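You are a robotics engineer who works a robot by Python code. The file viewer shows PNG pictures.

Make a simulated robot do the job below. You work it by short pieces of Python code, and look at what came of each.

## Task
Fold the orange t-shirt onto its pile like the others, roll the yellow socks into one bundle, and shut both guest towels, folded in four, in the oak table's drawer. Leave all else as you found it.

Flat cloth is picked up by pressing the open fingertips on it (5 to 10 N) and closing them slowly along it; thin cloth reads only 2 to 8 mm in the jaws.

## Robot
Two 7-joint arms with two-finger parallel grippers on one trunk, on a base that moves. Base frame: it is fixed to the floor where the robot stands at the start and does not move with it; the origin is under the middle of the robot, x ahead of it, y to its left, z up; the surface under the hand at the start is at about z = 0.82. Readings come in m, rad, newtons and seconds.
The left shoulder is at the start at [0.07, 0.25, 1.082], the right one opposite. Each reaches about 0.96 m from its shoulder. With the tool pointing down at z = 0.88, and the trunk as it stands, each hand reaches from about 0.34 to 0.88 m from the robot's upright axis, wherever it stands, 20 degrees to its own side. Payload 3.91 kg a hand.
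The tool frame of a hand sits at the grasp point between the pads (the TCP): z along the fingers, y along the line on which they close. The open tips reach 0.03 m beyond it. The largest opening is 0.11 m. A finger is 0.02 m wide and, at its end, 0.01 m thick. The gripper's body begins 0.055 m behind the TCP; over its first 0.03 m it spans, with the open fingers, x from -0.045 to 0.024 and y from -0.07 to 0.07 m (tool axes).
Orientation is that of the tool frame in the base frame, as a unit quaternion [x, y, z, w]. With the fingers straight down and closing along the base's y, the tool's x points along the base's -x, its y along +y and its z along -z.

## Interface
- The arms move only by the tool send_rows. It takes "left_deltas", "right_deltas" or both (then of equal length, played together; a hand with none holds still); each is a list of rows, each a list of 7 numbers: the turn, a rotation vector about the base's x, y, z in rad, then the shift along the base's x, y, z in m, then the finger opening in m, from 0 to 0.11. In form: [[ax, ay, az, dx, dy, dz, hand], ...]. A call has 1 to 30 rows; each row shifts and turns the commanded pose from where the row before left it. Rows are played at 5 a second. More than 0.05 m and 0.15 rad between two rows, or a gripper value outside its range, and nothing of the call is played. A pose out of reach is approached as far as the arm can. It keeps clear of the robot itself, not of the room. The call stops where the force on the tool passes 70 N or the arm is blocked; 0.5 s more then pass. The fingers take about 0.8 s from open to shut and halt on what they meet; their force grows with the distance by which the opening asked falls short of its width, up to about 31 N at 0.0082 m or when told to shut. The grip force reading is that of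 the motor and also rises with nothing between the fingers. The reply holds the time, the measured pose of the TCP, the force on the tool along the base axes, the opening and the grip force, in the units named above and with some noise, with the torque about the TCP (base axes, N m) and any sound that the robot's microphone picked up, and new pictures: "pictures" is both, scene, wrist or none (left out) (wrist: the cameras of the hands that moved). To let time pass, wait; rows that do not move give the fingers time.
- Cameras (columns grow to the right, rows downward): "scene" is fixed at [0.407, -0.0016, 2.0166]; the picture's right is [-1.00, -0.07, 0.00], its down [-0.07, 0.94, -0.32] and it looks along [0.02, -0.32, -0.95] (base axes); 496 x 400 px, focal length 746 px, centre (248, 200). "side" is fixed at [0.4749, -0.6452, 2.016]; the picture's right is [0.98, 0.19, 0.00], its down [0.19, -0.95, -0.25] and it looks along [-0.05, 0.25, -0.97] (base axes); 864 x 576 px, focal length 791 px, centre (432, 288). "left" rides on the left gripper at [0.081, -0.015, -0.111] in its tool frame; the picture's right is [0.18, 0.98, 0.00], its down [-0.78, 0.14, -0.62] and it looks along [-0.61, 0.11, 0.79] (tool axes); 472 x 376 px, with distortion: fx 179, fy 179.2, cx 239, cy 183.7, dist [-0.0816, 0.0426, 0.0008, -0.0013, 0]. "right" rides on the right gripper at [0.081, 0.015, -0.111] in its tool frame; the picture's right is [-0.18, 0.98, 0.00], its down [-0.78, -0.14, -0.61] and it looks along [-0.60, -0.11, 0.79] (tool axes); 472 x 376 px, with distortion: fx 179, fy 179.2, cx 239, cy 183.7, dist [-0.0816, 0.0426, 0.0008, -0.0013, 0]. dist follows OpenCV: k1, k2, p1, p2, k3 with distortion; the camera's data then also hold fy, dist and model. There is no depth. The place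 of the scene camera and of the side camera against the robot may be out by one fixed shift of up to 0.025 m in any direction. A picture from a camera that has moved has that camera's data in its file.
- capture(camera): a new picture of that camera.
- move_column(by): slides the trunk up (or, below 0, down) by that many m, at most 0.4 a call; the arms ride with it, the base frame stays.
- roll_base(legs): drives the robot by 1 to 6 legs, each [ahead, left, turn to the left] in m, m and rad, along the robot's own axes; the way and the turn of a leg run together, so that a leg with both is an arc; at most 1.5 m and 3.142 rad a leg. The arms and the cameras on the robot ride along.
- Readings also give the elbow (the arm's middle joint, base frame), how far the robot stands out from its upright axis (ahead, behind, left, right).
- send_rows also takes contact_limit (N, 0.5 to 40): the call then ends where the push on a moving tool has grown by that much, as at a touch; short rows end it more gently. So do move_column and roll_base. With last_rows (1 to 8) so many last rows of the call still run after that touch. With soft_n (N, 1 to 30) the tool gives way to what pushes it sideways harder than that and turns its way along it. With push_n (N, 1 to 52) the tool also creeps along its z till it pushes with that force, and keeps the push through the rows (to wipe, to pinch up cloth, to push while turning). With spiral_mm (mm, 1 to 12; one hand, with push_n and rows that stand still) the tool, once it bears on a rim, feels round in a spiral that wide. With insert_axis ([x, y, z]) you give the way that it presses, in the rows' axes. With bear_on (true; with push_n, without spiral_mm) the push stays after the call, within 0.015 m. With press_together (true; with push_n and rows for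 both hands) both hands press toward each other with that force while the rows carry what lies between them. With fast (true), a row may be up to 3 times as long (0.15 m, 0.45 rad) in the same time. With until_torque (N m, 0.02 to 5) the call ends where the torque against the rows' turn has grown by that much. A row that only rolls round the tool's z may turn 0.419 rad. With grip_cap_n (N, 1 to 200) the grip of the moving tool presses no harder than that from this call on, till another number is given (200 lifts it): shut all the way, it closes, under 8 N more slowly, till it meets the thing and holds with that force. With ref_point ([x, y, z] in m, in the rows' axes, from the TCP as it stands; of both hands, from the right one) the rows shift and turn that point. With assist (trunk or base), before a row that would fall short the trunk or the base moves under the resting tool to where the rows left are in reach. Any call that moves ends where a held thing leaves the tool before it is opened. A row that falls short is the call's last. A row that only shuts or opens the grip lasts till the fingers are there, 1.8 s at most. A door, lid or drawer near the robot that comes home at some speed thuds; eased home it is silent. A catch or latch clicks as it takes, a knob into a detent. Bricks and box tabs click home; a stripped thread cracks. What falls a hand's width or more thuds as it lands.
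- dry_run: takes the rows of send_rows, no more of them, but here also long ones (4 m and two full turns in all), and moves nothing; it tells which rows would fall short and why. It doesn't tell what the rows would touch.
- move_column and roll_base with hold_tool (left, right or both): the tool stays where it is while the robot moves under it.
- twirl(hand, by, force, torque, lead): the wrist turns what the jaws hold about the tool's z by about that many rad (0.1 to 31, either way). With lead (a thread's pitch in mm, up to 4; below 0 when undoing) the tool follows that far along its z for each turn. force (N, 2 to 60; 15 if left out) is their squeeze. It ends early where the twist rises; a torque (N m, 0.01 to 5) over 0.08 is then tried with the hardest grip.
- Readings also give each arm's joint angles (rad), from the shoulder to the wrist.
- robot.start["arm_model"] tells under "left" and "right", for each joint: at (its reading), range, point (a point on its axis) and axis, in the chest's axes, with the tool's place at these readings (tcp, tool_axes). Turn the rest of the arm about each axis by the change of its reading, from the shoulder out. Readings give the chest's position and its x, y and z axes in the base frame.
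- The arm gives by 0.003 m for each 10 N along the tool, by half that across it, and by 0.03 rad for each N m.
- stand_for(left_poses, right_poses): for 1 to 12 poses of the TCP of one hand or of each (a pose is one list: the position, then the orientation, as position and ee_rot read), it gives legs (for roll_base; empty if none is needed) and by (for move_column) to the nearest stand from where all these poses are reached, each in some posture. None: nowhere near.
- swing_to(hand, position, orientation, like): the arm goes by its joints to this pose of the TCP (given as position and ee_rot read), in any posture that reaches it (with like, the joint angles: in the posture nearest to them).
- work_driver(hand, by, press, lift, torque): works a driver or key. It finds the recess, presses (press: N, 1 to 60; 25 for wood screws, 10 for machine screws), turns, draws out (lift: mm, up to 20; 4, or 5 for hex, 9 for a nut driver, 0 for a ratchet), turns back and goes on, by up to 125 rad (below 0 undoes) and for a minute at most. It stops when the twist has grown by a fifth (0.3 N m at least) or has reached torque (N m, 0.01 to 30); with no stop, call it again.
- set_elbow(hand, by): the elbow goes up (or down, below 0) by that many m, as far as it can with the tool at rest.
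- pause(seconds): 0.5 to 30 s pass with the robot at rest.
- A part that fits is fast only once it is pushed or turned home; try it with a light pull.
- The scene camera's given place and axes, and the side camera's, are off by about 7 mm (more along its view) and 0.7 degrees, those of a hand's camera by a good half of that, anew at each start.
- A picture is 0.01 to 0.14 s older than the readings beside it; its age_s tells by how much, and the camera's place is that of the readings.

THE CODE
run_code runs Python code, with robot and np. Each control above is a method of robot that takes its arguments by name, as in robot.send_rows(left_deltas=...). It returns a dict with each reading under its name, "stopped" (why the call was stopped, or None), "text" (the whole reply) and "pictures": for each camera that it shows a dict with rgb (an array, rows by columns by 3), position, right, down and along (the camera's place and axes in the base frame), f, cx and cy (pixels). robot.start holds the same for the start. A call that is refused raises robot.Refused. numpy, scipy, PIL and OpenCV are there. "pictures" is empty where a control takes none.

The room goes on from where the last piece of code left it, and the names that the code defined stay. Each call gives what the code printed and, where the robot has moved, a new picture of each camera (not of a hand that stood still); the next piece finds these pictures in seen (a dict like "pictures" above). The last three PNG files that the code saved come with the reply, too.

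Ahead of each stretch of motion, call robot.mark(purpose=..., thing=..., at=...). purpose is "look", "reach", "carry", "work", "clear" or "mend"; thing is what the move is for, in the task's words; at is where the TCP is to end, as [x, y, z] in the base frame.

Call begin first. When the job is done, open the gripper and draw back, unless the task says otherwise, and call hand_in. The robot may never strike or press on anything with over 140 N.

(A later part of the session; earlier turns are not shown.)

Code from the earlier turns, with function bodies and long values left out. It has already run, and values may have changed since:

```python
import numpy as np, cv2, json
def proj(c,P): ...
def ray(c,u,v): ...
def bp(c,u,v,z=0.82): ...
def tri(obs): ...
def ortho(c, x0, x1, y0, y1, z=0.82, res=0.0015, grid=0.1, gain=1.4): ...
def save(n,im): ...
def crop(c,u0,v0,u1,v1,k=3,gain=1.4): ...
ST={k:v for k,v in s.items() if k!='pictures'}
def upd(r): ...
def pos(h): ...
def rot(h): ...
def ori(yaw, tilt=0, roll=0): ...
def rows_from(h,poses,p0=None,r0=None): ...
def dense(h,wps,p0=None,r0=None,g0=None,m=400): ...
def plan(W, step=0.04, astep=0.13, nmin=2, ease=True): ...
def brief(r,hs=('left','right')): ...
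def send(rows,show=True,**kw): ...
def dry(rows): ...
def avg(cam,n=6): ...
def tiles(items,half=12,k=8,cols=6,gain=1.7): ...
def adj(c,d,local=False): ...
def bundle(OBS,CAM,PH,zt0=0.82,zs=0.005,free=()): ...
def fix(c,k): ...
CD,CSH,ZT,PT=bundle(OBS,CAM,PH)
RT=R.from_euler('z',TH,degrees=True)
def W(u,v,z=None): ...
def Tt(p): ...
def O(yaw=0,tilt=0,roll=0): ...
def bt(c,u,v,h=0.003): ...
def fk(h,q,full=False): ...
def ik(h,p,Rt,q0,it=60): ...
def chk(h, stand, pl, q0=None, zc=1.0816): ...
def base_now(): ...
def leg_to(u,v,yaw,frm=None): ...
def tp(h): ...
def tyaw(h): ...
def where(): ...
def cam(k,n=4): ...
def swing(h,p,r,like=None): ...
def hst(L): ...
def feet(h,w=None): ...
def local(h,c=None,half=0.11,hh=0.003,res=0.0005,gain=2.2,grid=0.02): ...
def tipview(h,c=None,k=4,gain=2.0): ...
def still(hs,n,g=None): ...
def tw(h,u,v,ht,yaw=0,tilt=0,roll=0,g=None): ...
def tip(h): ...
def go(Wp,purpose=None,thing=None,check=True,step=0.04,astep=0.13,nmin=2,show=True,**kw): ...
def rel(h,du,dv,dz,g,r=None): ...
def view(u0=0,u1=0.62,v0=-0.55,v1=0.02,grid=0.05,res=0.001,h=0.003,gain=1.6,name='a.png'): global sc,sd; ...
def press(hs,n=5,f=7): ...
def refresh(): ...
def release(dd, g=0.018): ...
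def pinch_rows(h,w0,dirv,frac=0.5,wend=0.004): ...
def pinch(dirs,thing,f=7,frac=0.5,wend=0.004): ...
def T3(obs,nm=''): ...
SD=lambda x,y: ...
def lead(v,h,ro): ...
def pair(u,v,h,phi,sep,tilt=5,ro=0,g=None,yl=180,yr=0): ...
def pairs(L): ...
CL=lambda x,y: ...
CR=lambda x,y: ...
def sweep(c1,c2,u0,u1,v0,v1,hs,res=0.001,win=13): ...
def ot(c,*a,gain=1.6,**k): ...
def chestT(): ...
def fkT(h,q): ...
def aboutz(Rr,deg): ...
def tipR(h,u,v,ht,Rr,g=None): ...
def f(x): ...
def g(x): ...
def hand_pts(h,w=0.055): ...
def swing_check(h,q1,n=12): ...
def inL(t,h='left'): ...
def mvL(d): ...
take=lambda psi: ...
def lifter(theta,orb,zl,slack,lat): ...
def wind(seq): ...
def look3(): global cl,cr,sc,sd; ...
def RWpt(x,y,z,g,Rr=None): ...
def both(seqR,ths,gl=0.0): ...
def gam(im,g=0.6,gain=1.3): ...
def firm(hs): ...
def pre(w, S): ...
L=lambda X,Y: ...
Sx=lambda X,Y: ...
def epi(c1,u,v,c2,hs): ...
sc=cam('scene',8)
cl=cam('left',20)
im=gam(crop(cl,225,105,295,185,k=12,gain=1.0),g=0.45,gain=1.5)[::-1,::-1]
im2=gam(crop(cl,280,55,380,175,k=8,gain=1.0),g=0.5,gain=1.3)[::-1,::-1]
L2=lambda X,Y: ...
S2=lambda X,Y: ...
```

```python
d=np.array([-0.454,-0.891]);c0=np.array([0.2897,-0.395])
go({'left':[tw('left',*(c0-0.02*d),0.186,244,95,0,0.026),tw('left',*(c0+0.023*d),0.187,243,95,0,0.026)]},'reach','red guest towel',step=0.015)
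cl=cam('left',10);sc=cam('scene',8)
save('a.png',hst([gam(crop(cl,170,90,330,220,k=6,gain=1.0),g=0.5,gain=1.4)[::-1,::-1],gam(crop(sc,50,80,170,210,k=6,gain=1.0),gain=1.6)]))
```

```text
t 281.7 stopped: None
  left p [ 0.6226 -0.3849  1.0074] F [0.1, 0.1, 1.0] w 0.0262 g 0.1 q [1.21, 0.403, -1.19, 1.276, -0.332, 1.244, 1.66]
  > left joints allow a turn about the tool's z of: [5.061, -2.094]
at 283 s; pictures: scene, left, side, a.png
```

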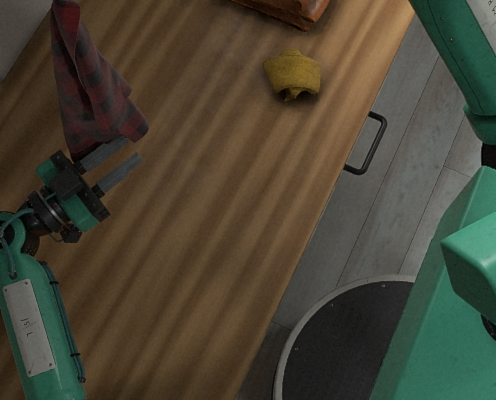

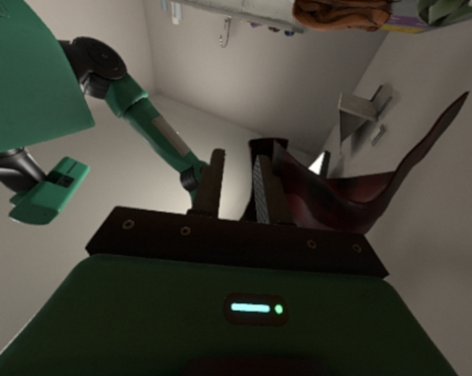

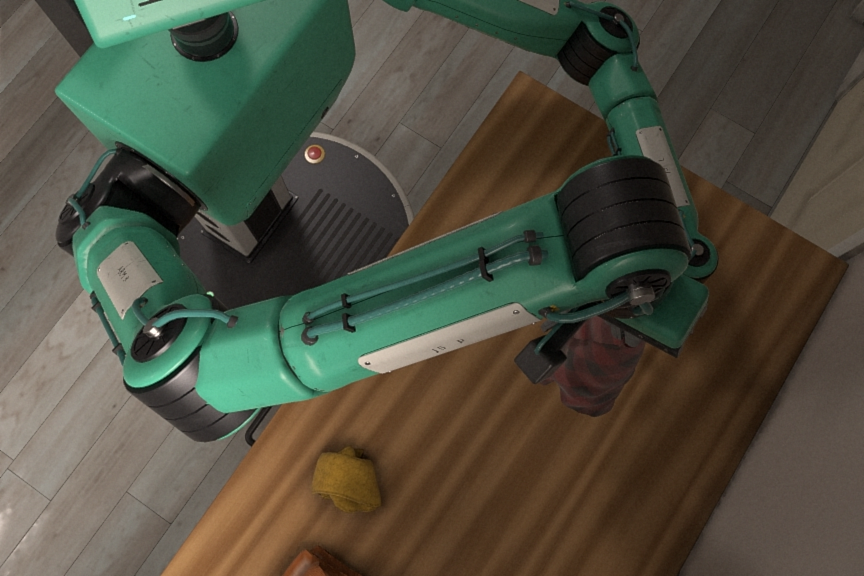

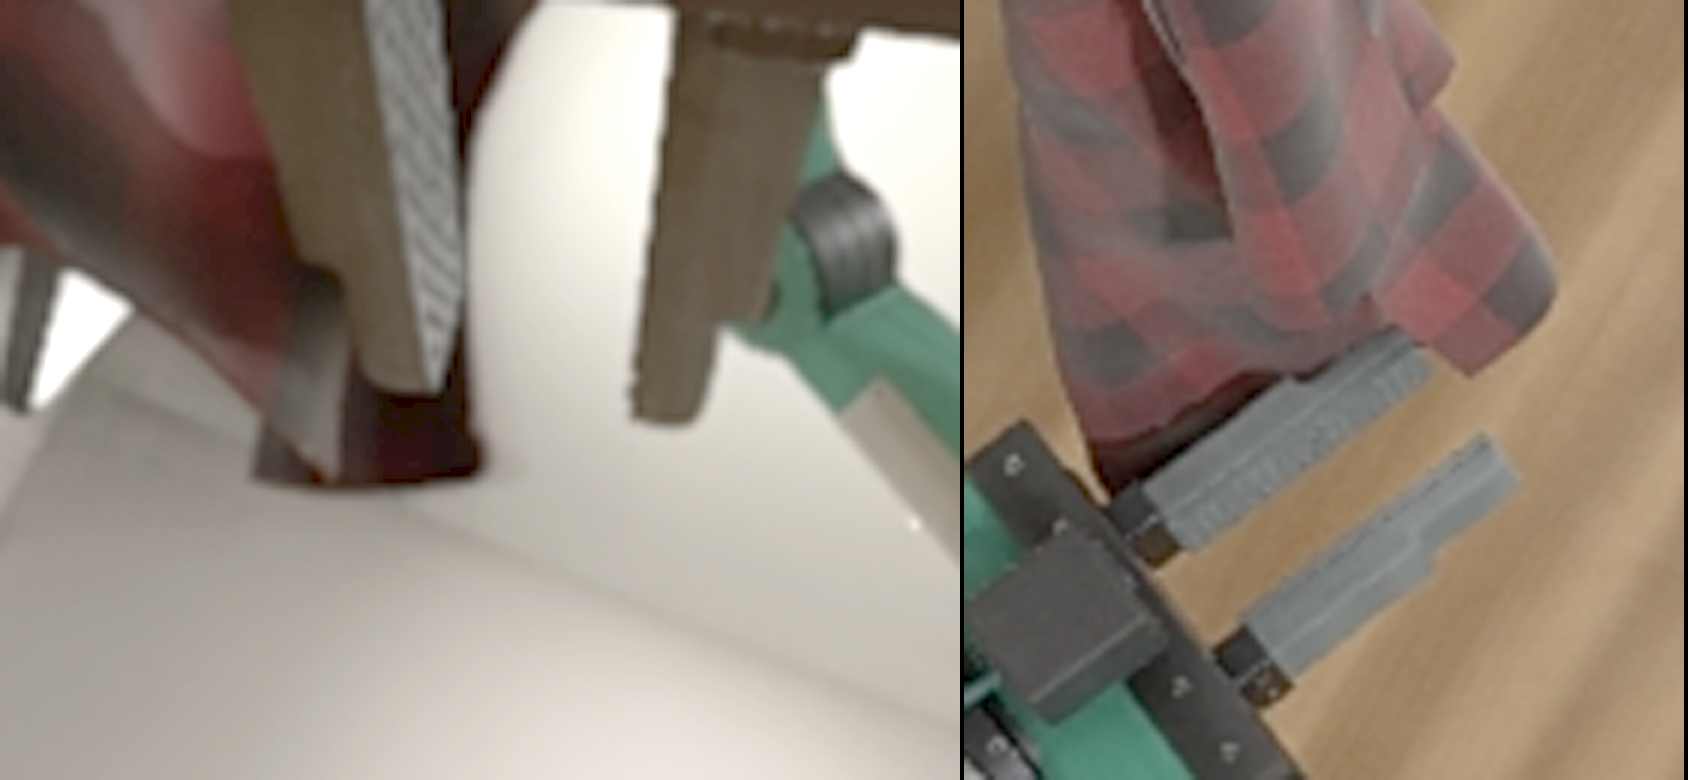

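```python
cl=cam('left',20);sc=cam('scene',16)
im=gam(crop(cl,235,130,300,195,k=13,gain=1.0),g=0.42,gain=1.6)[::-1,::-1]
save('a.png',hst([im,gam(crop(sc,105,110,155,165,k=15,gain=1.0),gain=1.7,g=0.7)]))
for hh in (0.175,0.18,0.185): 
    a=bt(sc,133.8,142.0,hh);print(hh,a.round(3),proj(cl,bp(sc,133.8,142.0,ZT+hh)).round(1),rot('left').inv().apply(bp(sc,133.8,142.0,ZT+hh)-pos('left')).round(4))
for s in (1,-1):
  for x in (0.01,-0.01): print(s,x,proj(sc,pos('left')+rot('left').apply([x,s*0.013,0.03])).round(1),proj(cl,pos('left')+rot('left').apply([x,s*0.013,0.03])).round(1))
```

```text
0.175 [ 0.286 -0.428  1.001] [[253.2 147. ]] [0.0103 0.0114 0.0385]
0.18 [ 0.284 -0.426  1.006] [[249.8 151.5]] [0.0053 0.0092 0.0383]
0.185 [ 0.283 -0.425  1.011] [[246.4 156. ]] [0.0003 0.007  0.0381]
1 0.01 [[128.6 144.6]] [[255.5 152. ]]
1 -0.01 [[125.6 140. ]] [[250.6 170.5]]
-1 0.01 [[138.7 157.4]] [[226.4 147.2]]
-1 -0.01 [[135.9 152.9]] [[223.5 166.4]]
at 283 s; pictures: a.png
```

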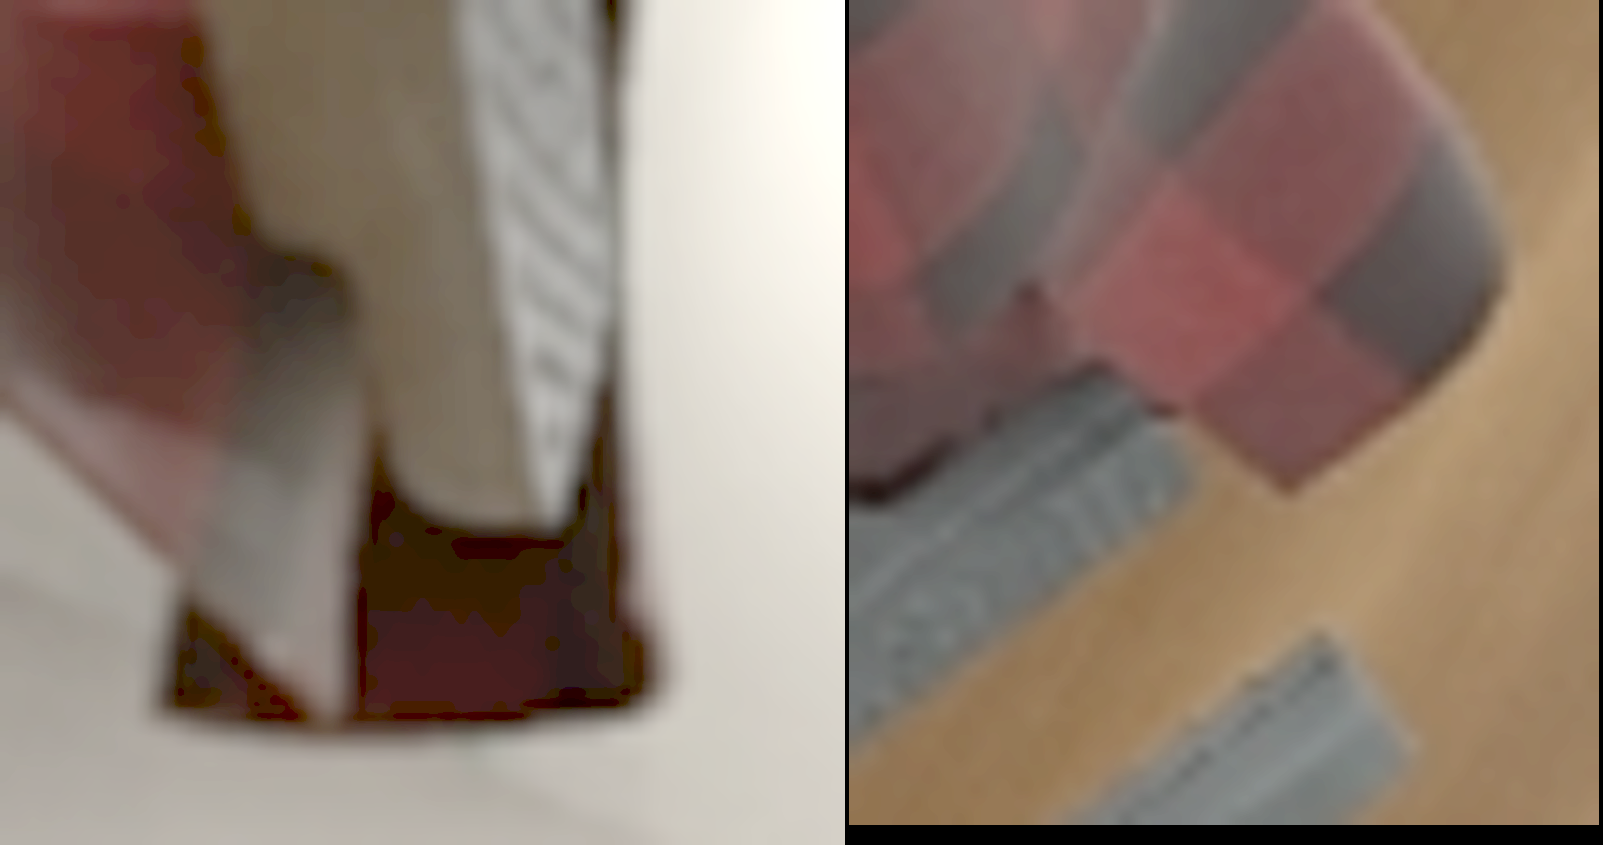

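```python
t=tip('left');n0=np.array([-0.891,0.454]);pad=t[:2]-0.013*n0
def at(yaw,adv,inw,g=0.026):
    d=np.array([np.cos(np.radians(yaw)),np.sin(np.radians(yaw))]);n=np.array([d[1],-d[0]])
    return pad+adv*d+(g/2-inw)*n
print(at(243,0,0),t)
go({'left':[tw('left',*at(250,0.0,0.003),0.183,250,95,0,0.026),tw('left',*at(258,0.010,0.003),0.184,258,95,0,0.026)]},'reach','red guest towel',step=0.01,astep=0.07)
cl=cam('left',10);sc=cam('scene',8)
save('a.png',hst([gam(crop(cl,170,90,330,220,k=6,gain=1.0),g=0.5,gain=1.4)[::-1,::-1],gam(crop(sc,50,80,170,210,k=6,gain=1.0),gain=1.6)]))
```

```text
[ 0.27991561 -0.41448106] [ 0.2799157  -0.41448094  0.18710937]
t 284.4 stopped: None
  left p [ 0.6117 -0.393   1.0047] F [-0.2, 0.2, 0.6] w 0.0262 g 0.1 q [1.159, 0.497, -1.187, 1.499, -0.382, 0.874, 1.679]
  > left joints allow a turn about the tool's z of: [5.061, -2.269]
at 285 s; pictures: scene, left, side, a.png
```

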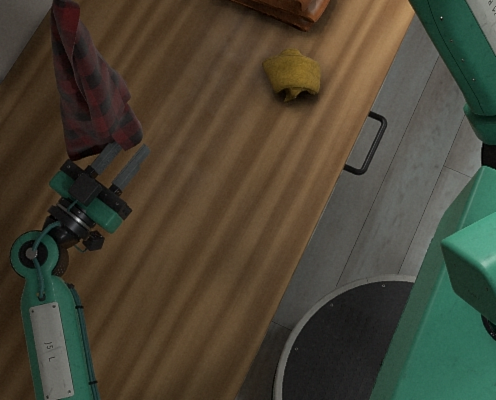

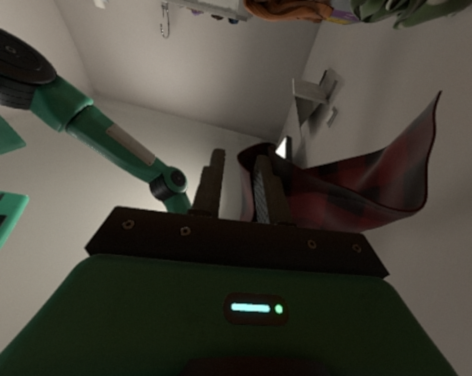

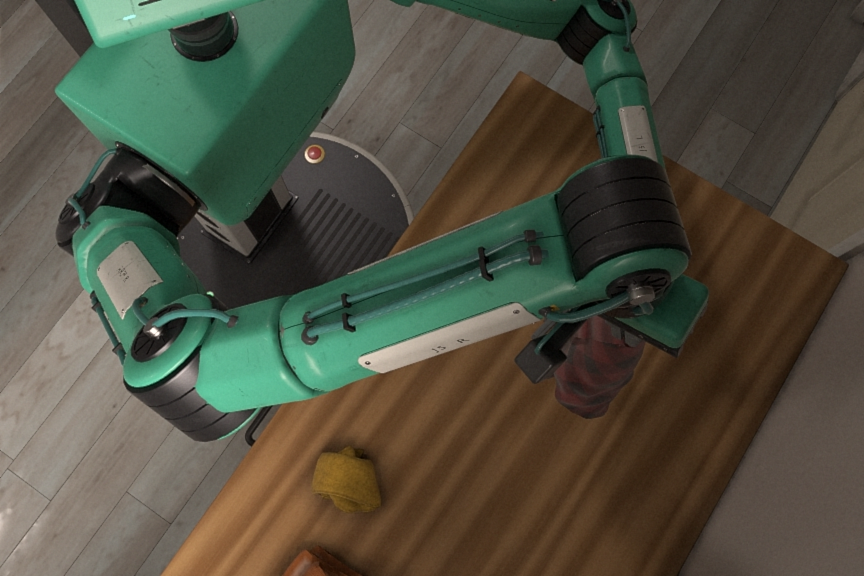

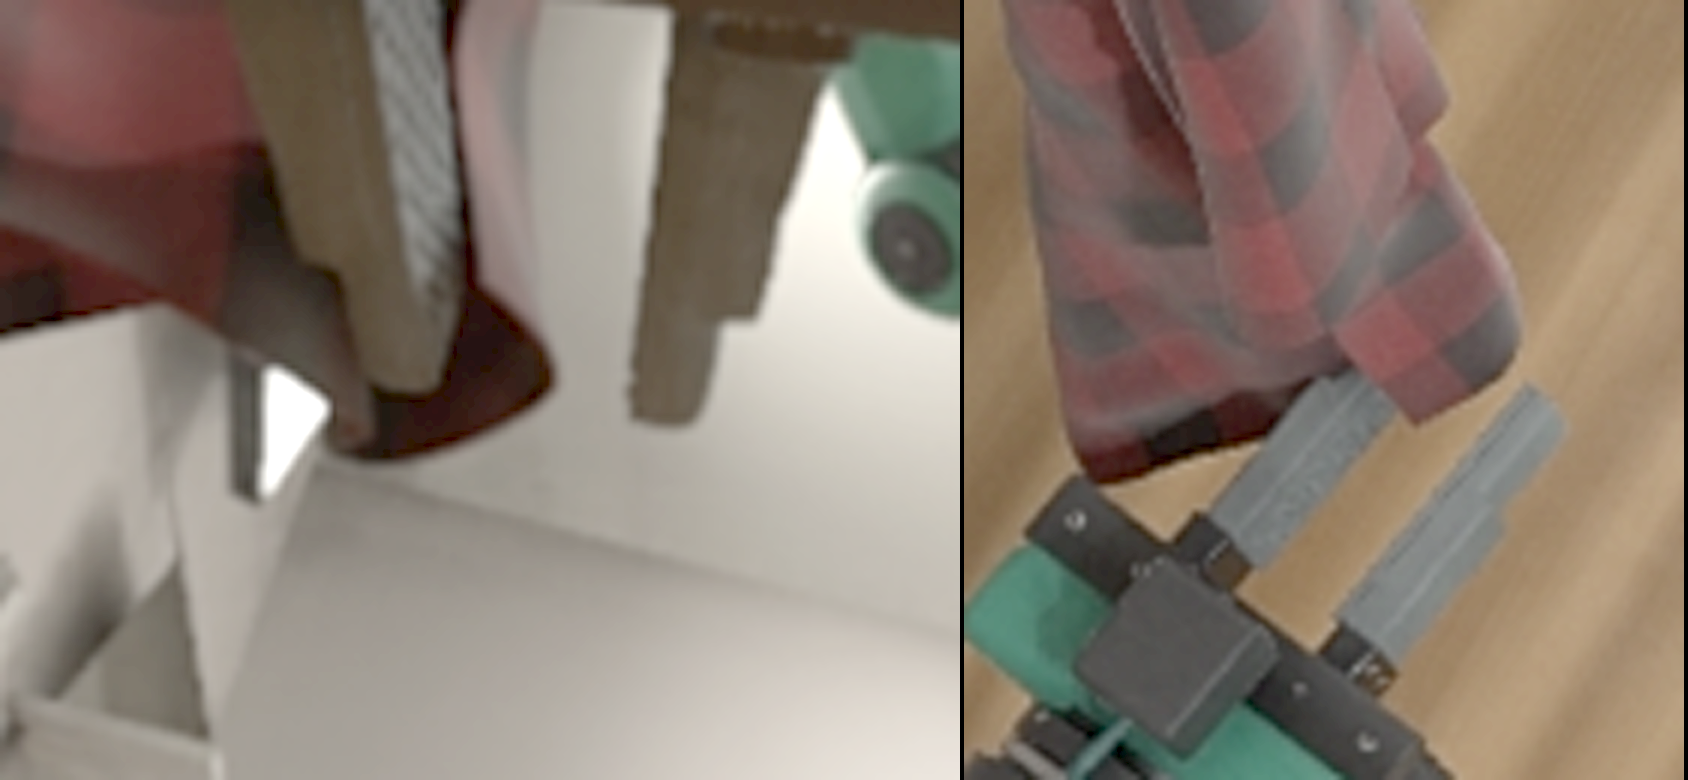

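```python
robot.mark(purpose='reach',thing='red guest towel',at=pos('left').tolist())
dd=RT.apply([-0.0005,-0.003,0.005])
send({'left':[[0,0,0,*map(float,dd),0.02],[0,0,0,0,0,0,0.0],[0,0,0,0,0,0,0.0]]})
firm(['left'])
cl=cam('left',10);sc=cam('scene',8)
save('a.png',hst([gam(crop(cl,170,90,330,220,k=6,gain=1.0),g=0.5,gain=1.4)[::-1,::-1],gam(crop(sc,40,0,170,190,k=5,gain=1.0),gain=1.6)]))
print(tip('left'),tip('right'))
```

```text
t 286.0 stopped: None
  left p [ 0.6097 -0.3952  1.0094] F [-0.2, 0.3, 0.6] w 0.0019 g 31.2 q [1.166, 0.494, -1.189, 1.503, -0.382, 0.867, 1.688]
  > left joints allow a turn about the tool's z of: [5.061, -2.269]
[ 0.27881781 -0.43132638  0.18901568] [ 0.32054938 -0.45256051  0.5159766 ]
at 286 s; pictures: scene, left, side, a.png
```

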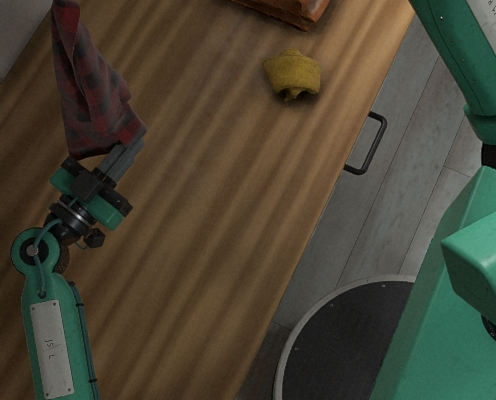

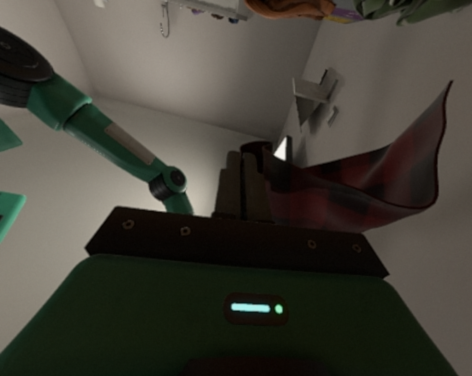

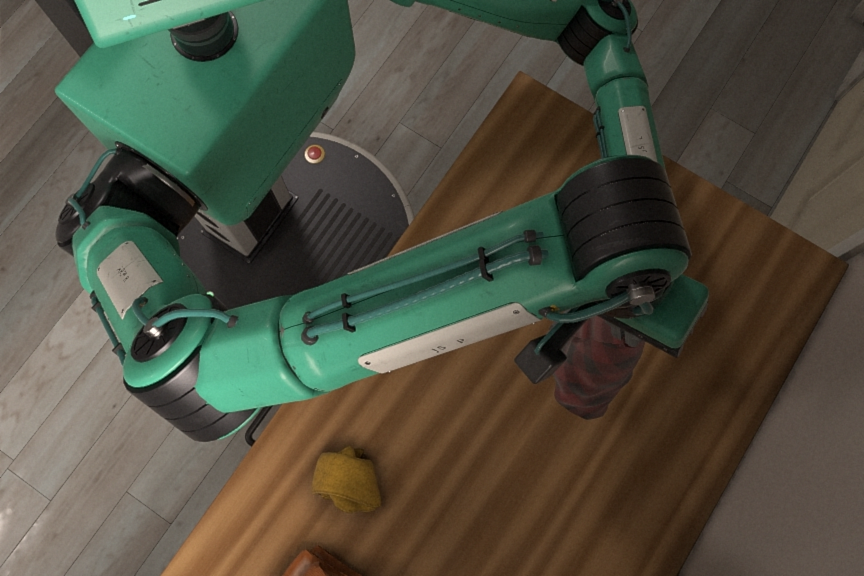

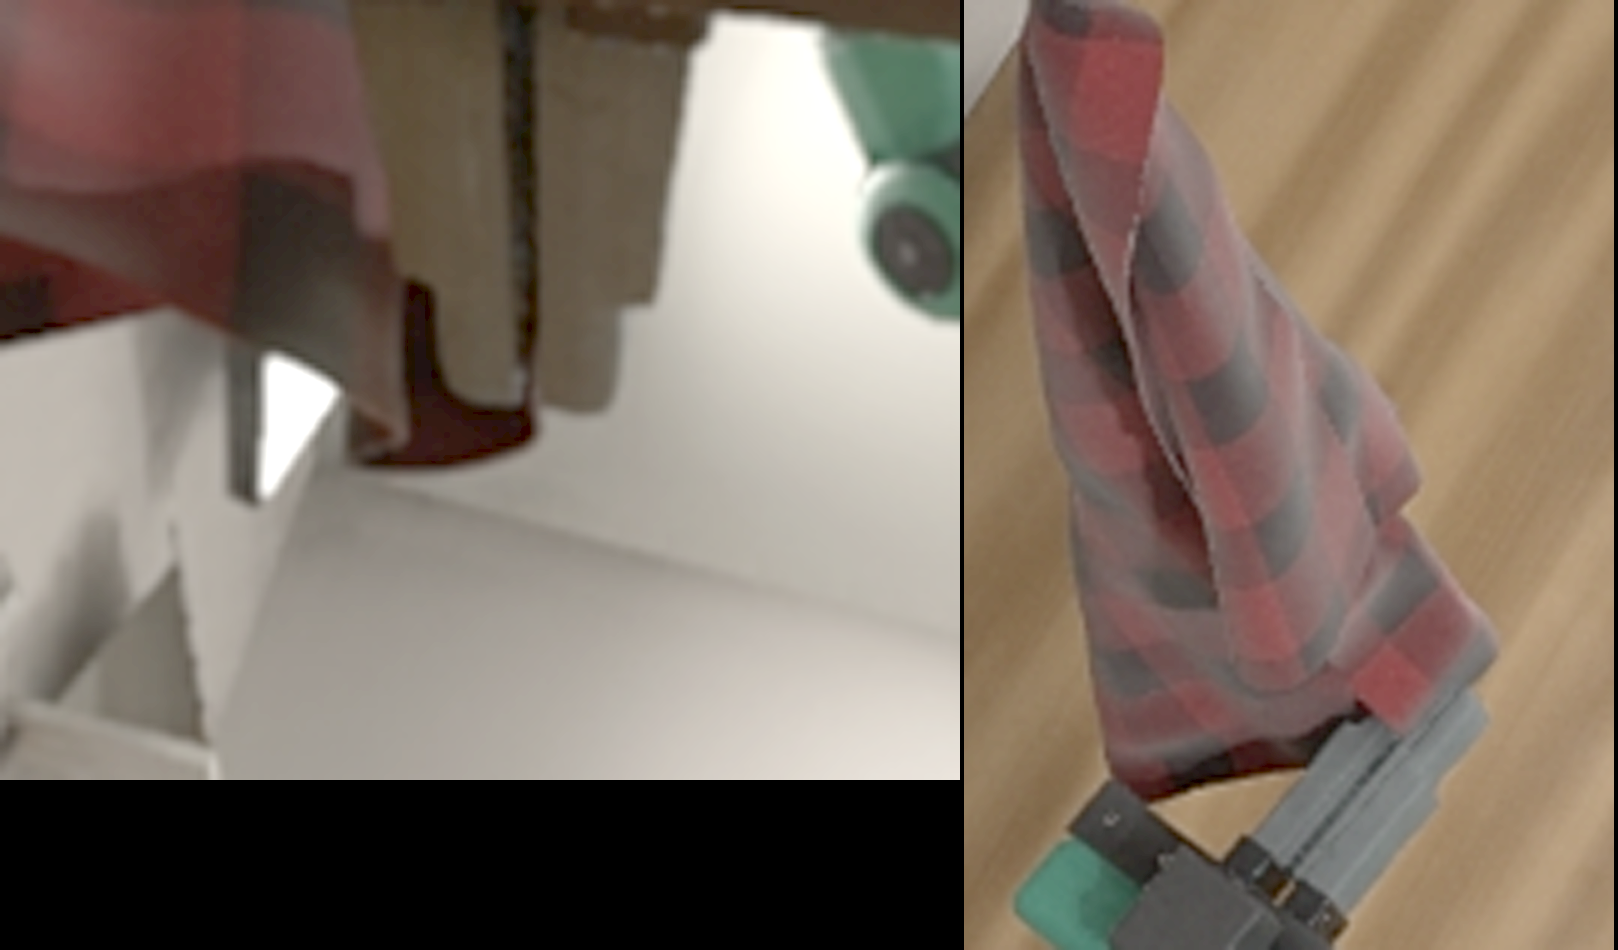

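```python
go({'left':[tw('left',0.28,-0.33,0.21,264,72,0,0.0),tw('left',0.28,-0.21,0.30,270,40,4,0.0),tw('left',0.28,-0.15,0.40,270,12,8,0.0)],
    'right':[tw('right',0.31,-0.455,0.495,90,4,-14,0.0),tw('right',0.295,-0.462,0.45,90,6,-11,0.0),tw('right',0.28,-0.47,0.40,90,8,-8,0.0)]},'work','red guest towel',step=0.035)
cl=cam('left',6);cr=cam('right',6);sc=cam('scene',6);sd=cam('side',6)
save('a.png',hst([gam(crop(cl,100,0,380,230,k=3,gain=1.0)),gam(crop(cr,100,0,380,230,k=3,gain=1.0))]))
save('b.png',hst([gam(crop(sc,0,0,250,400,k=2,gain=1.0)),gam(crop(sd,500,100,800,500,k=2,gain=1.0))]))
```

```text
t 290.0 stopped: None
  left p [ 0.6954 -0.1513  1.2521] F [-0.7, -0.1, -0.4] w 0.0019 g 30.6 q [2.239, 0.689, -1.648, 1.422, -1.049, 1.73, 2.407]
  right p [ 0.5754 -0.4578  1.2554] F [-0.1, 0.2, -0.3] w 0.0023 g 30.3 q [2.253, 0.469, -1.662, 1.363, 2.096, -1.705, -0.604]
  > left joints allow a turn about the tool's z of: [5.411, -0.698]
  > right joints allow a turn about the tool's z of: [4.014, -2.443]
at 293 s; pictures: scene, right, left, side, a.png, b.png
```

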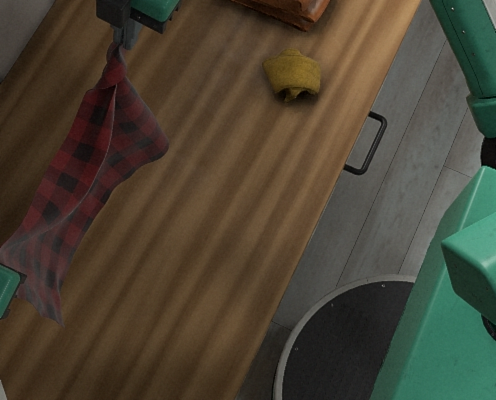

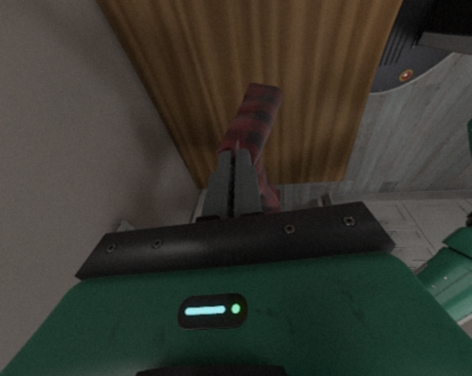

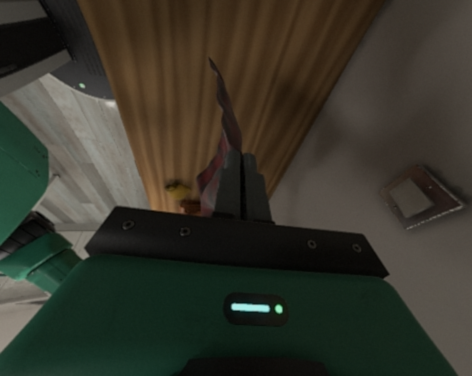

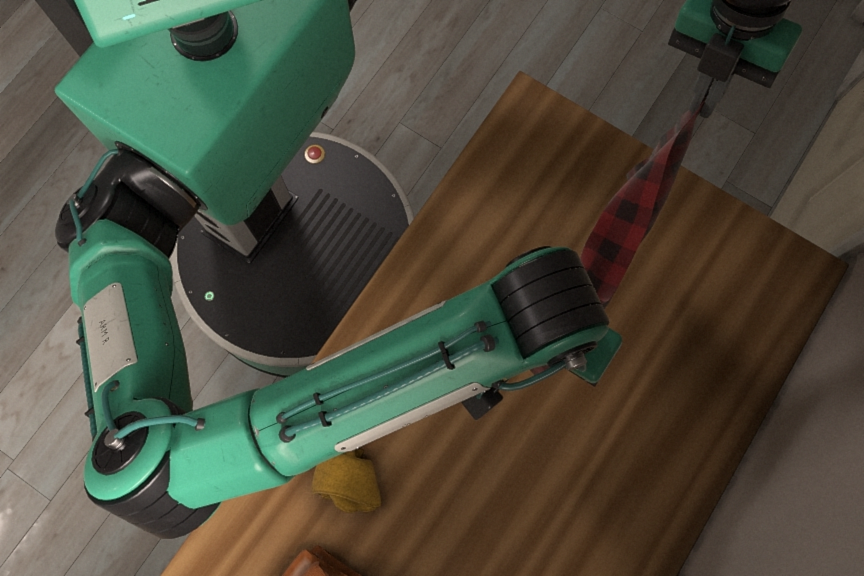

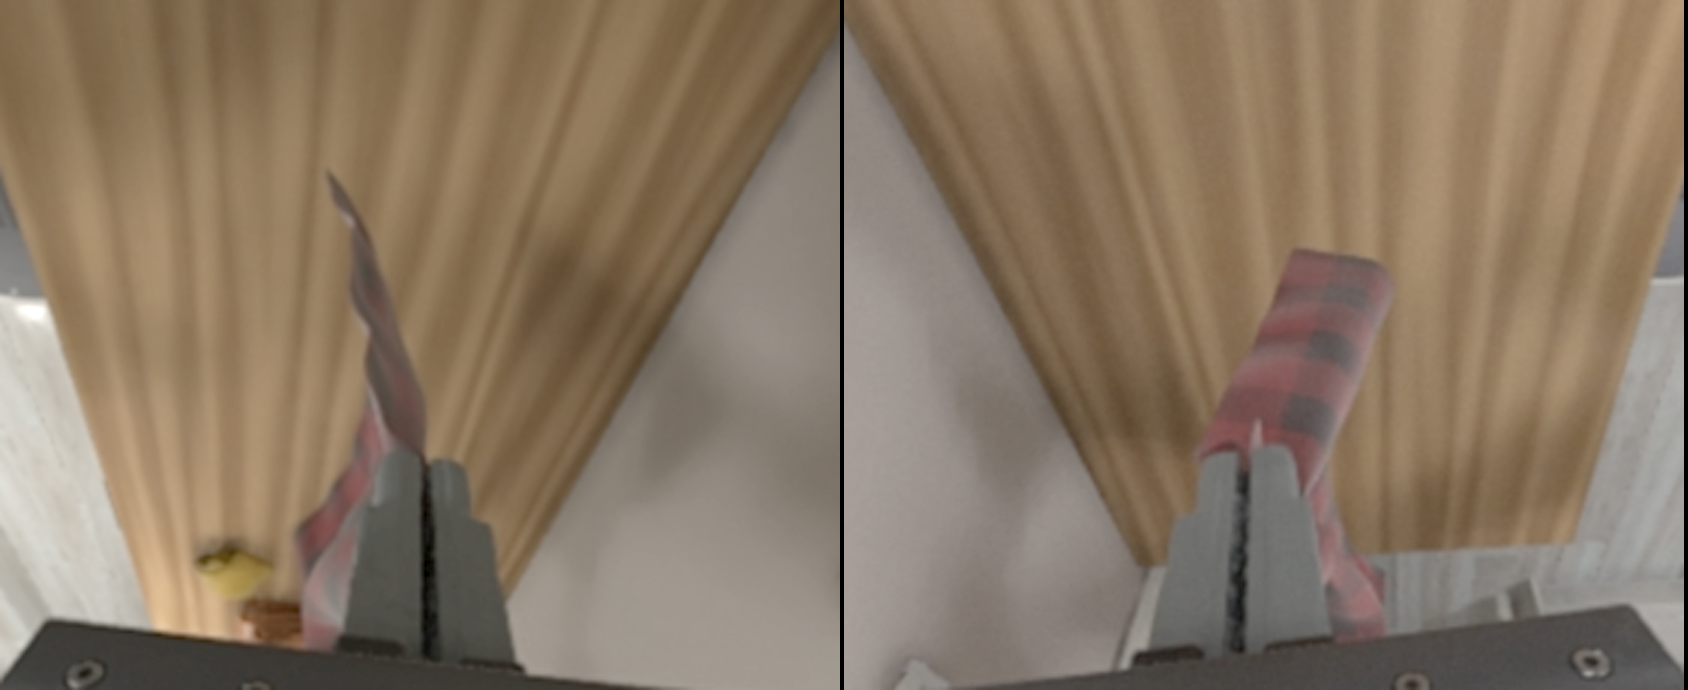

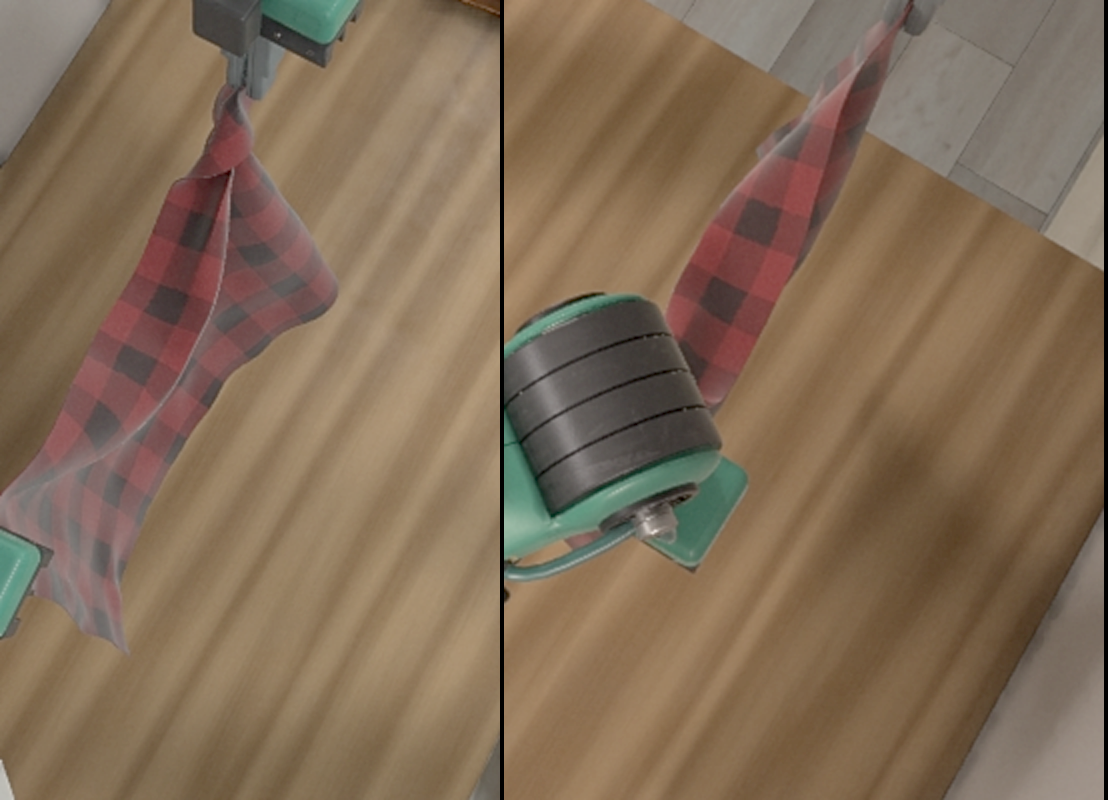

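```python
sc=cam('scene',24);cr=cam('right',16)
save('a.png',hst([gam(crop(sc,75,15,175,135,k=9,gain=1.0),gain=1.7,g=0.7),gam(crop(cr,205,75,295,215,k=7,gain=1.0),gain=1.7,g=0.8)]))
save('b.png',gam(crop(sc,0,20,190,340,k=4,gain=1.0),gain=1.7,g=0.7))
```

```text
at 293 s; pictures: a.png, b.png
```

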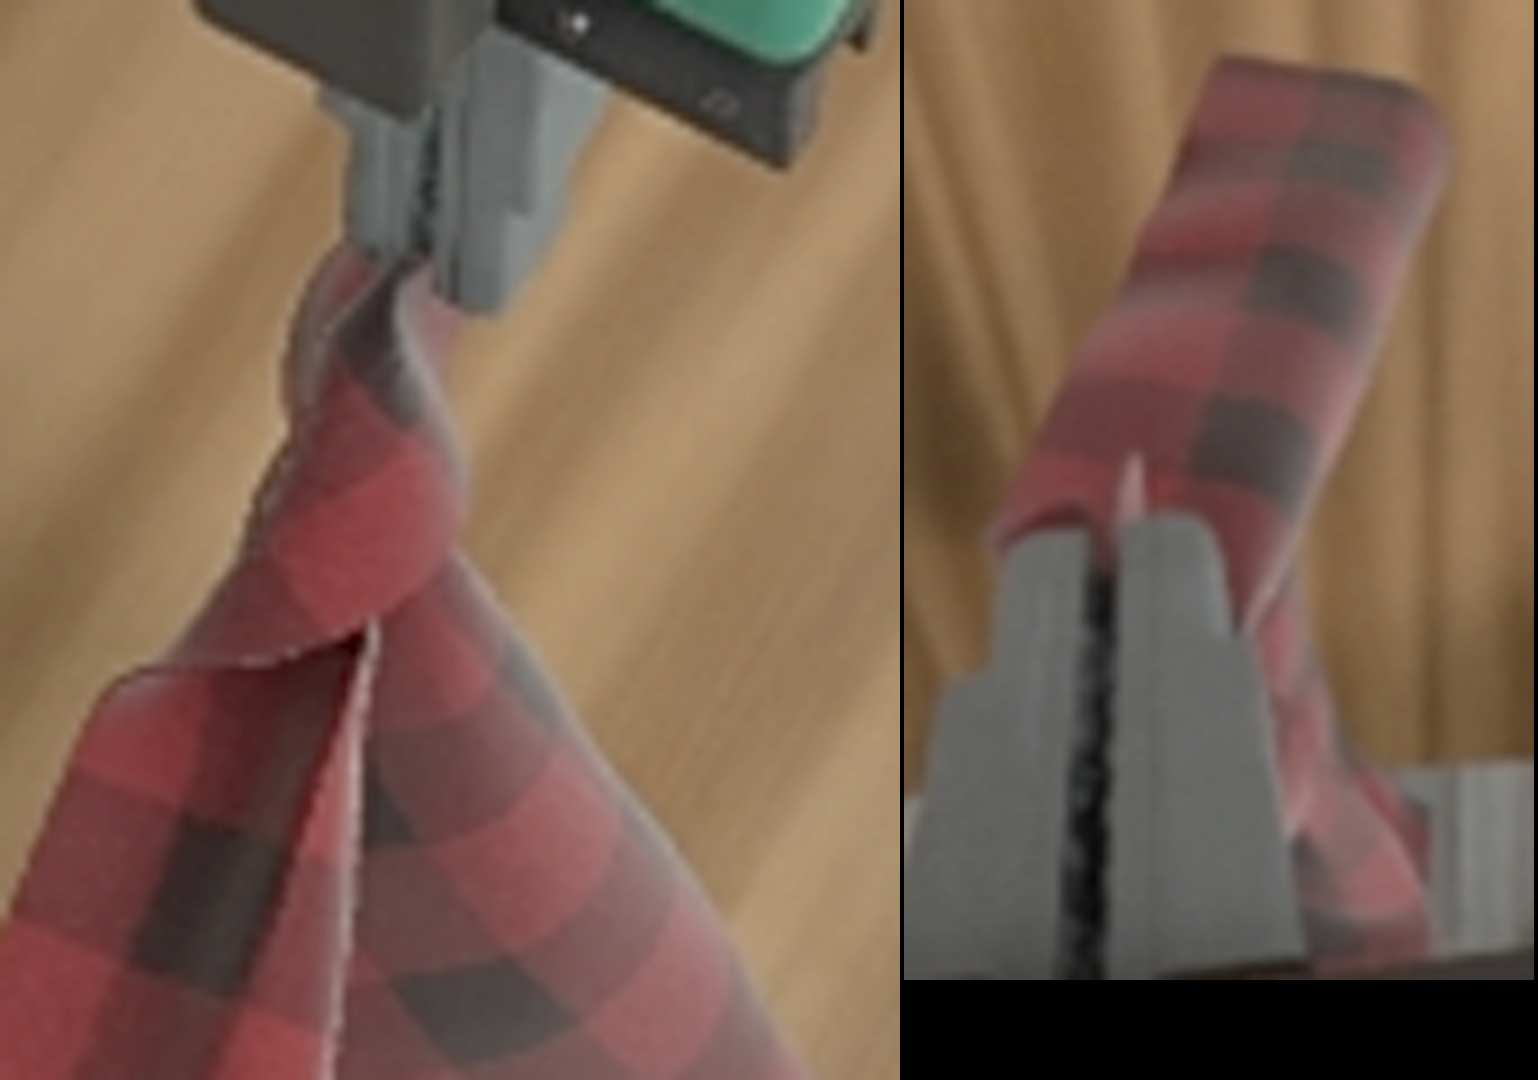

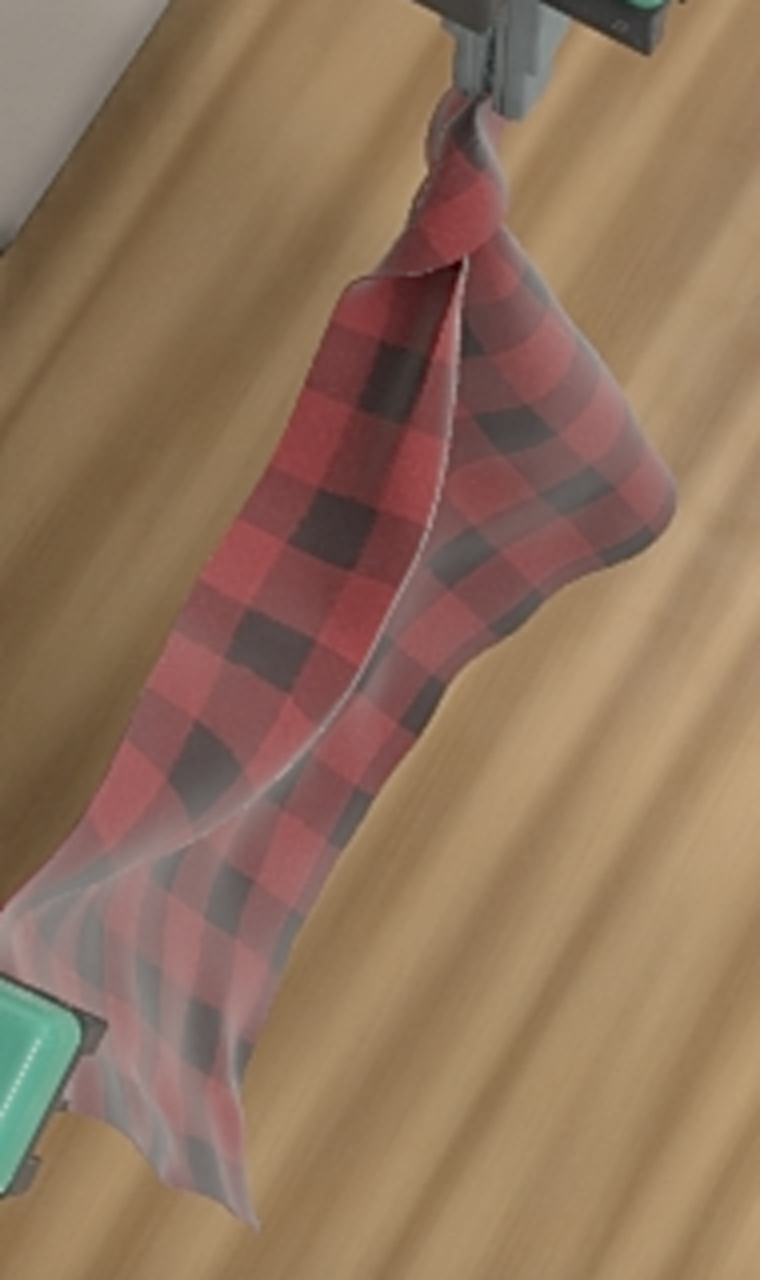

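```python
def Ft(h,r=None):
    f=ST.get(h+'_mean force',ST[h+'_contact_force']);return RT.inv().apply(f).round(2)
print(Ft('left'),Ft('right'))
go({'left':[tw('left',0.28,-0.141,0.40,270,8,8,0.0)],'right':[tw('right',0.28,-0.477,0.40,90,2,-8,0.0)]},'work','red guest towel',step=0.005,show=False)
print(RT.inv().apply(ST['left_contact_force']).round(2),RT.inv().apply(ST['right_contact_force']).round(2),tip('left'),tip('right'),ST['left_width'],ST['right_width'])
sc=cam('scene',12);cr=cam('right',8)
save('b.png',hst([gam(crop(sc,0,20,190,340,k=3,gain=1.0),gain=1.7,g=0.7),gam(crop(cr,195,45,305,215,k=5,gain=1.0),gain=1.7,g=0.8)]))
```

```text
[-0.29  0.12  0.64] [-0.    0.25 -0.67]
[-0.82 -0.65 -0.4 ] [-0.22  0.56 -0.4 ] [ 0.28066889 -0.14124863  0.39956971] [ 0.27964035 -0.47725324  0.40031321] 0.0019 0.0023
at 295 s; pictures: scene, right, left, side, b.png
```

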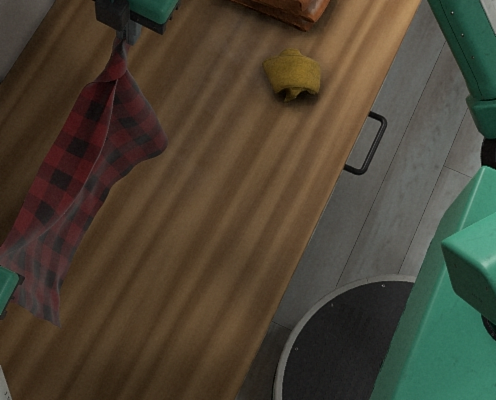

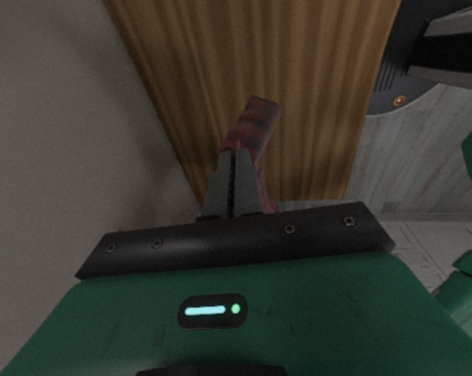

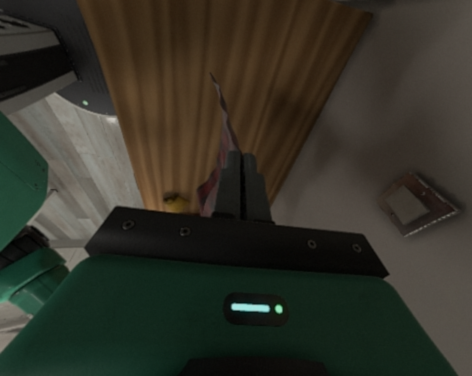

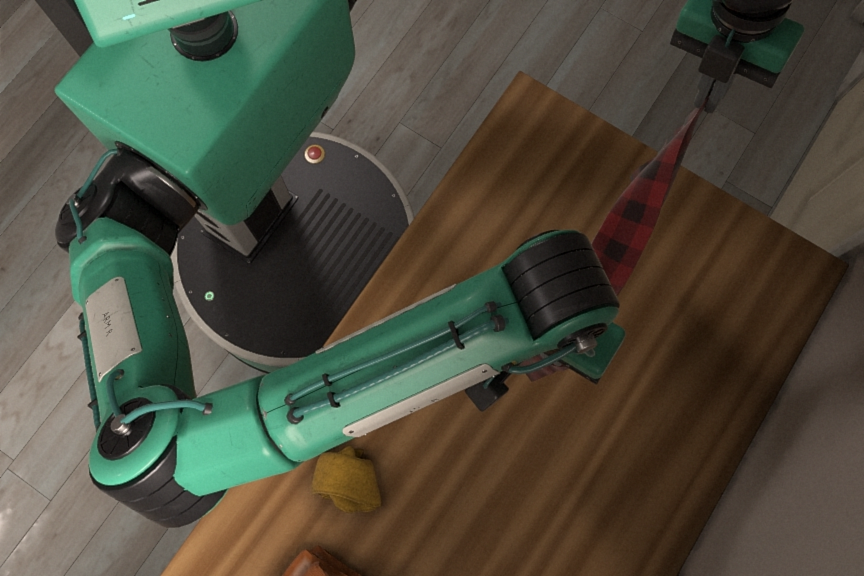

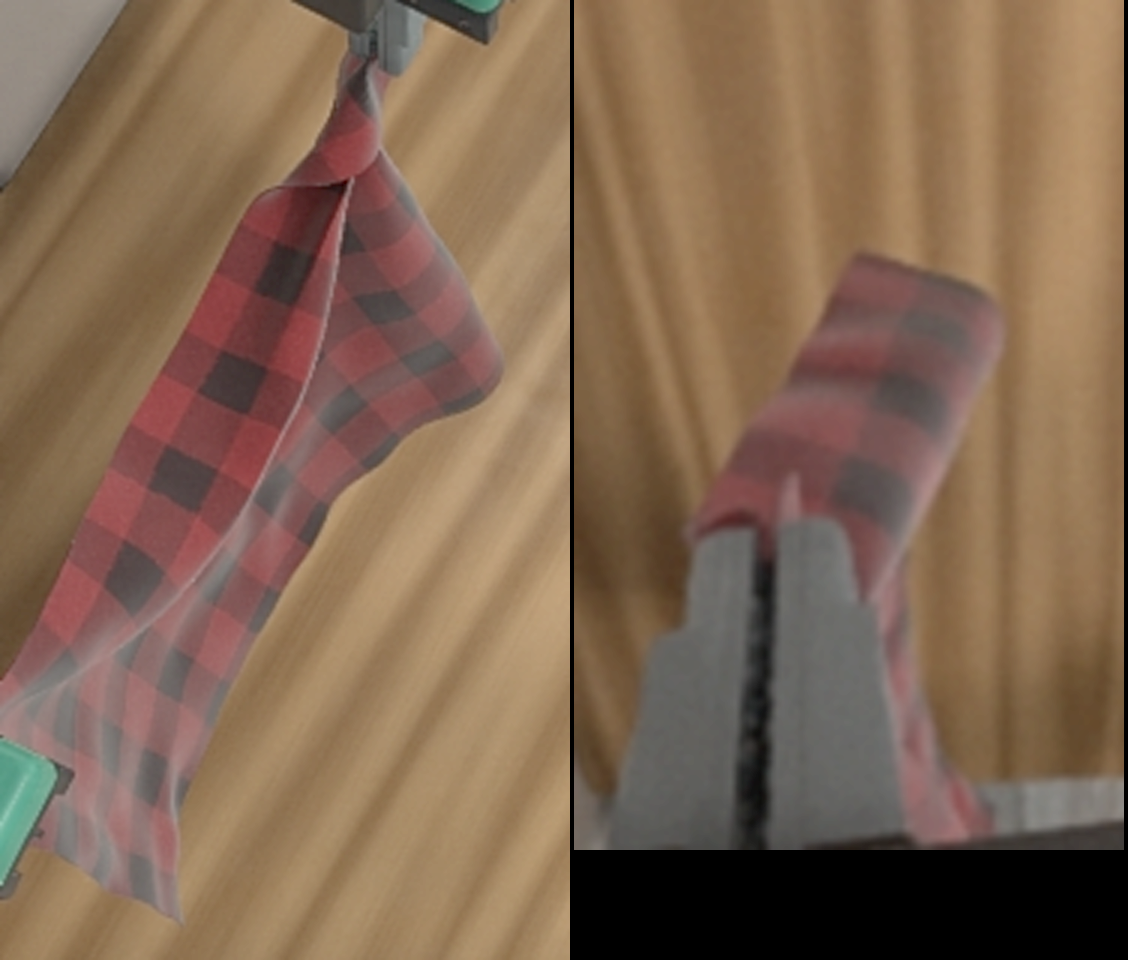

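```python
cl=cam('left',8)
save('c.png',gam(crop(cl,180,50,280,170,k=6,gain=1.0)))
T3([(sc,60,327),(cl,211,72)],'left bottom')
go({'left':[tw('left',0.28,-0.131,0.40,270,8,8,0.0)],'right':[tw('right',0.28,-0.487,0.40,90,2,-8,0.0)]},'work','red guest towel',step=0.004,show=False,contact_limit=2.5)
print(RT.inv().apply(ST['left_contact_force']).round(2),RT.inv().apply(ST['right_contact_force']).round(2),tip('left'),tip('right'),ST['left_width'],ST['right_width'])
sc=cam('scene',12);cr=cam('right',8)
save('b.png',hst([gam(crop(sc,0,10,190,350,k=3,gain=1.0),gain=1.7,g=0.7),gam(crop(cr,195,45,305,215,k=5,gain=1.0),gain=1.7,g=0.8)]))
```

```text
left bottom [ 0.257 -0.141  0.139] [array([0.4, 1.9]), array([0.8, 1.4])]
[-0.95 -0.59 -0.5 ] [-0.11  0.82 -0.3 ] [ 0.28047846 -0.13131366  0.40026971] [ 0.28040026 -0.48690699  0.399919  ] 0.0019 0.0023
at 298 s; pictures: scene, right, left, side, c.png, b.png
```

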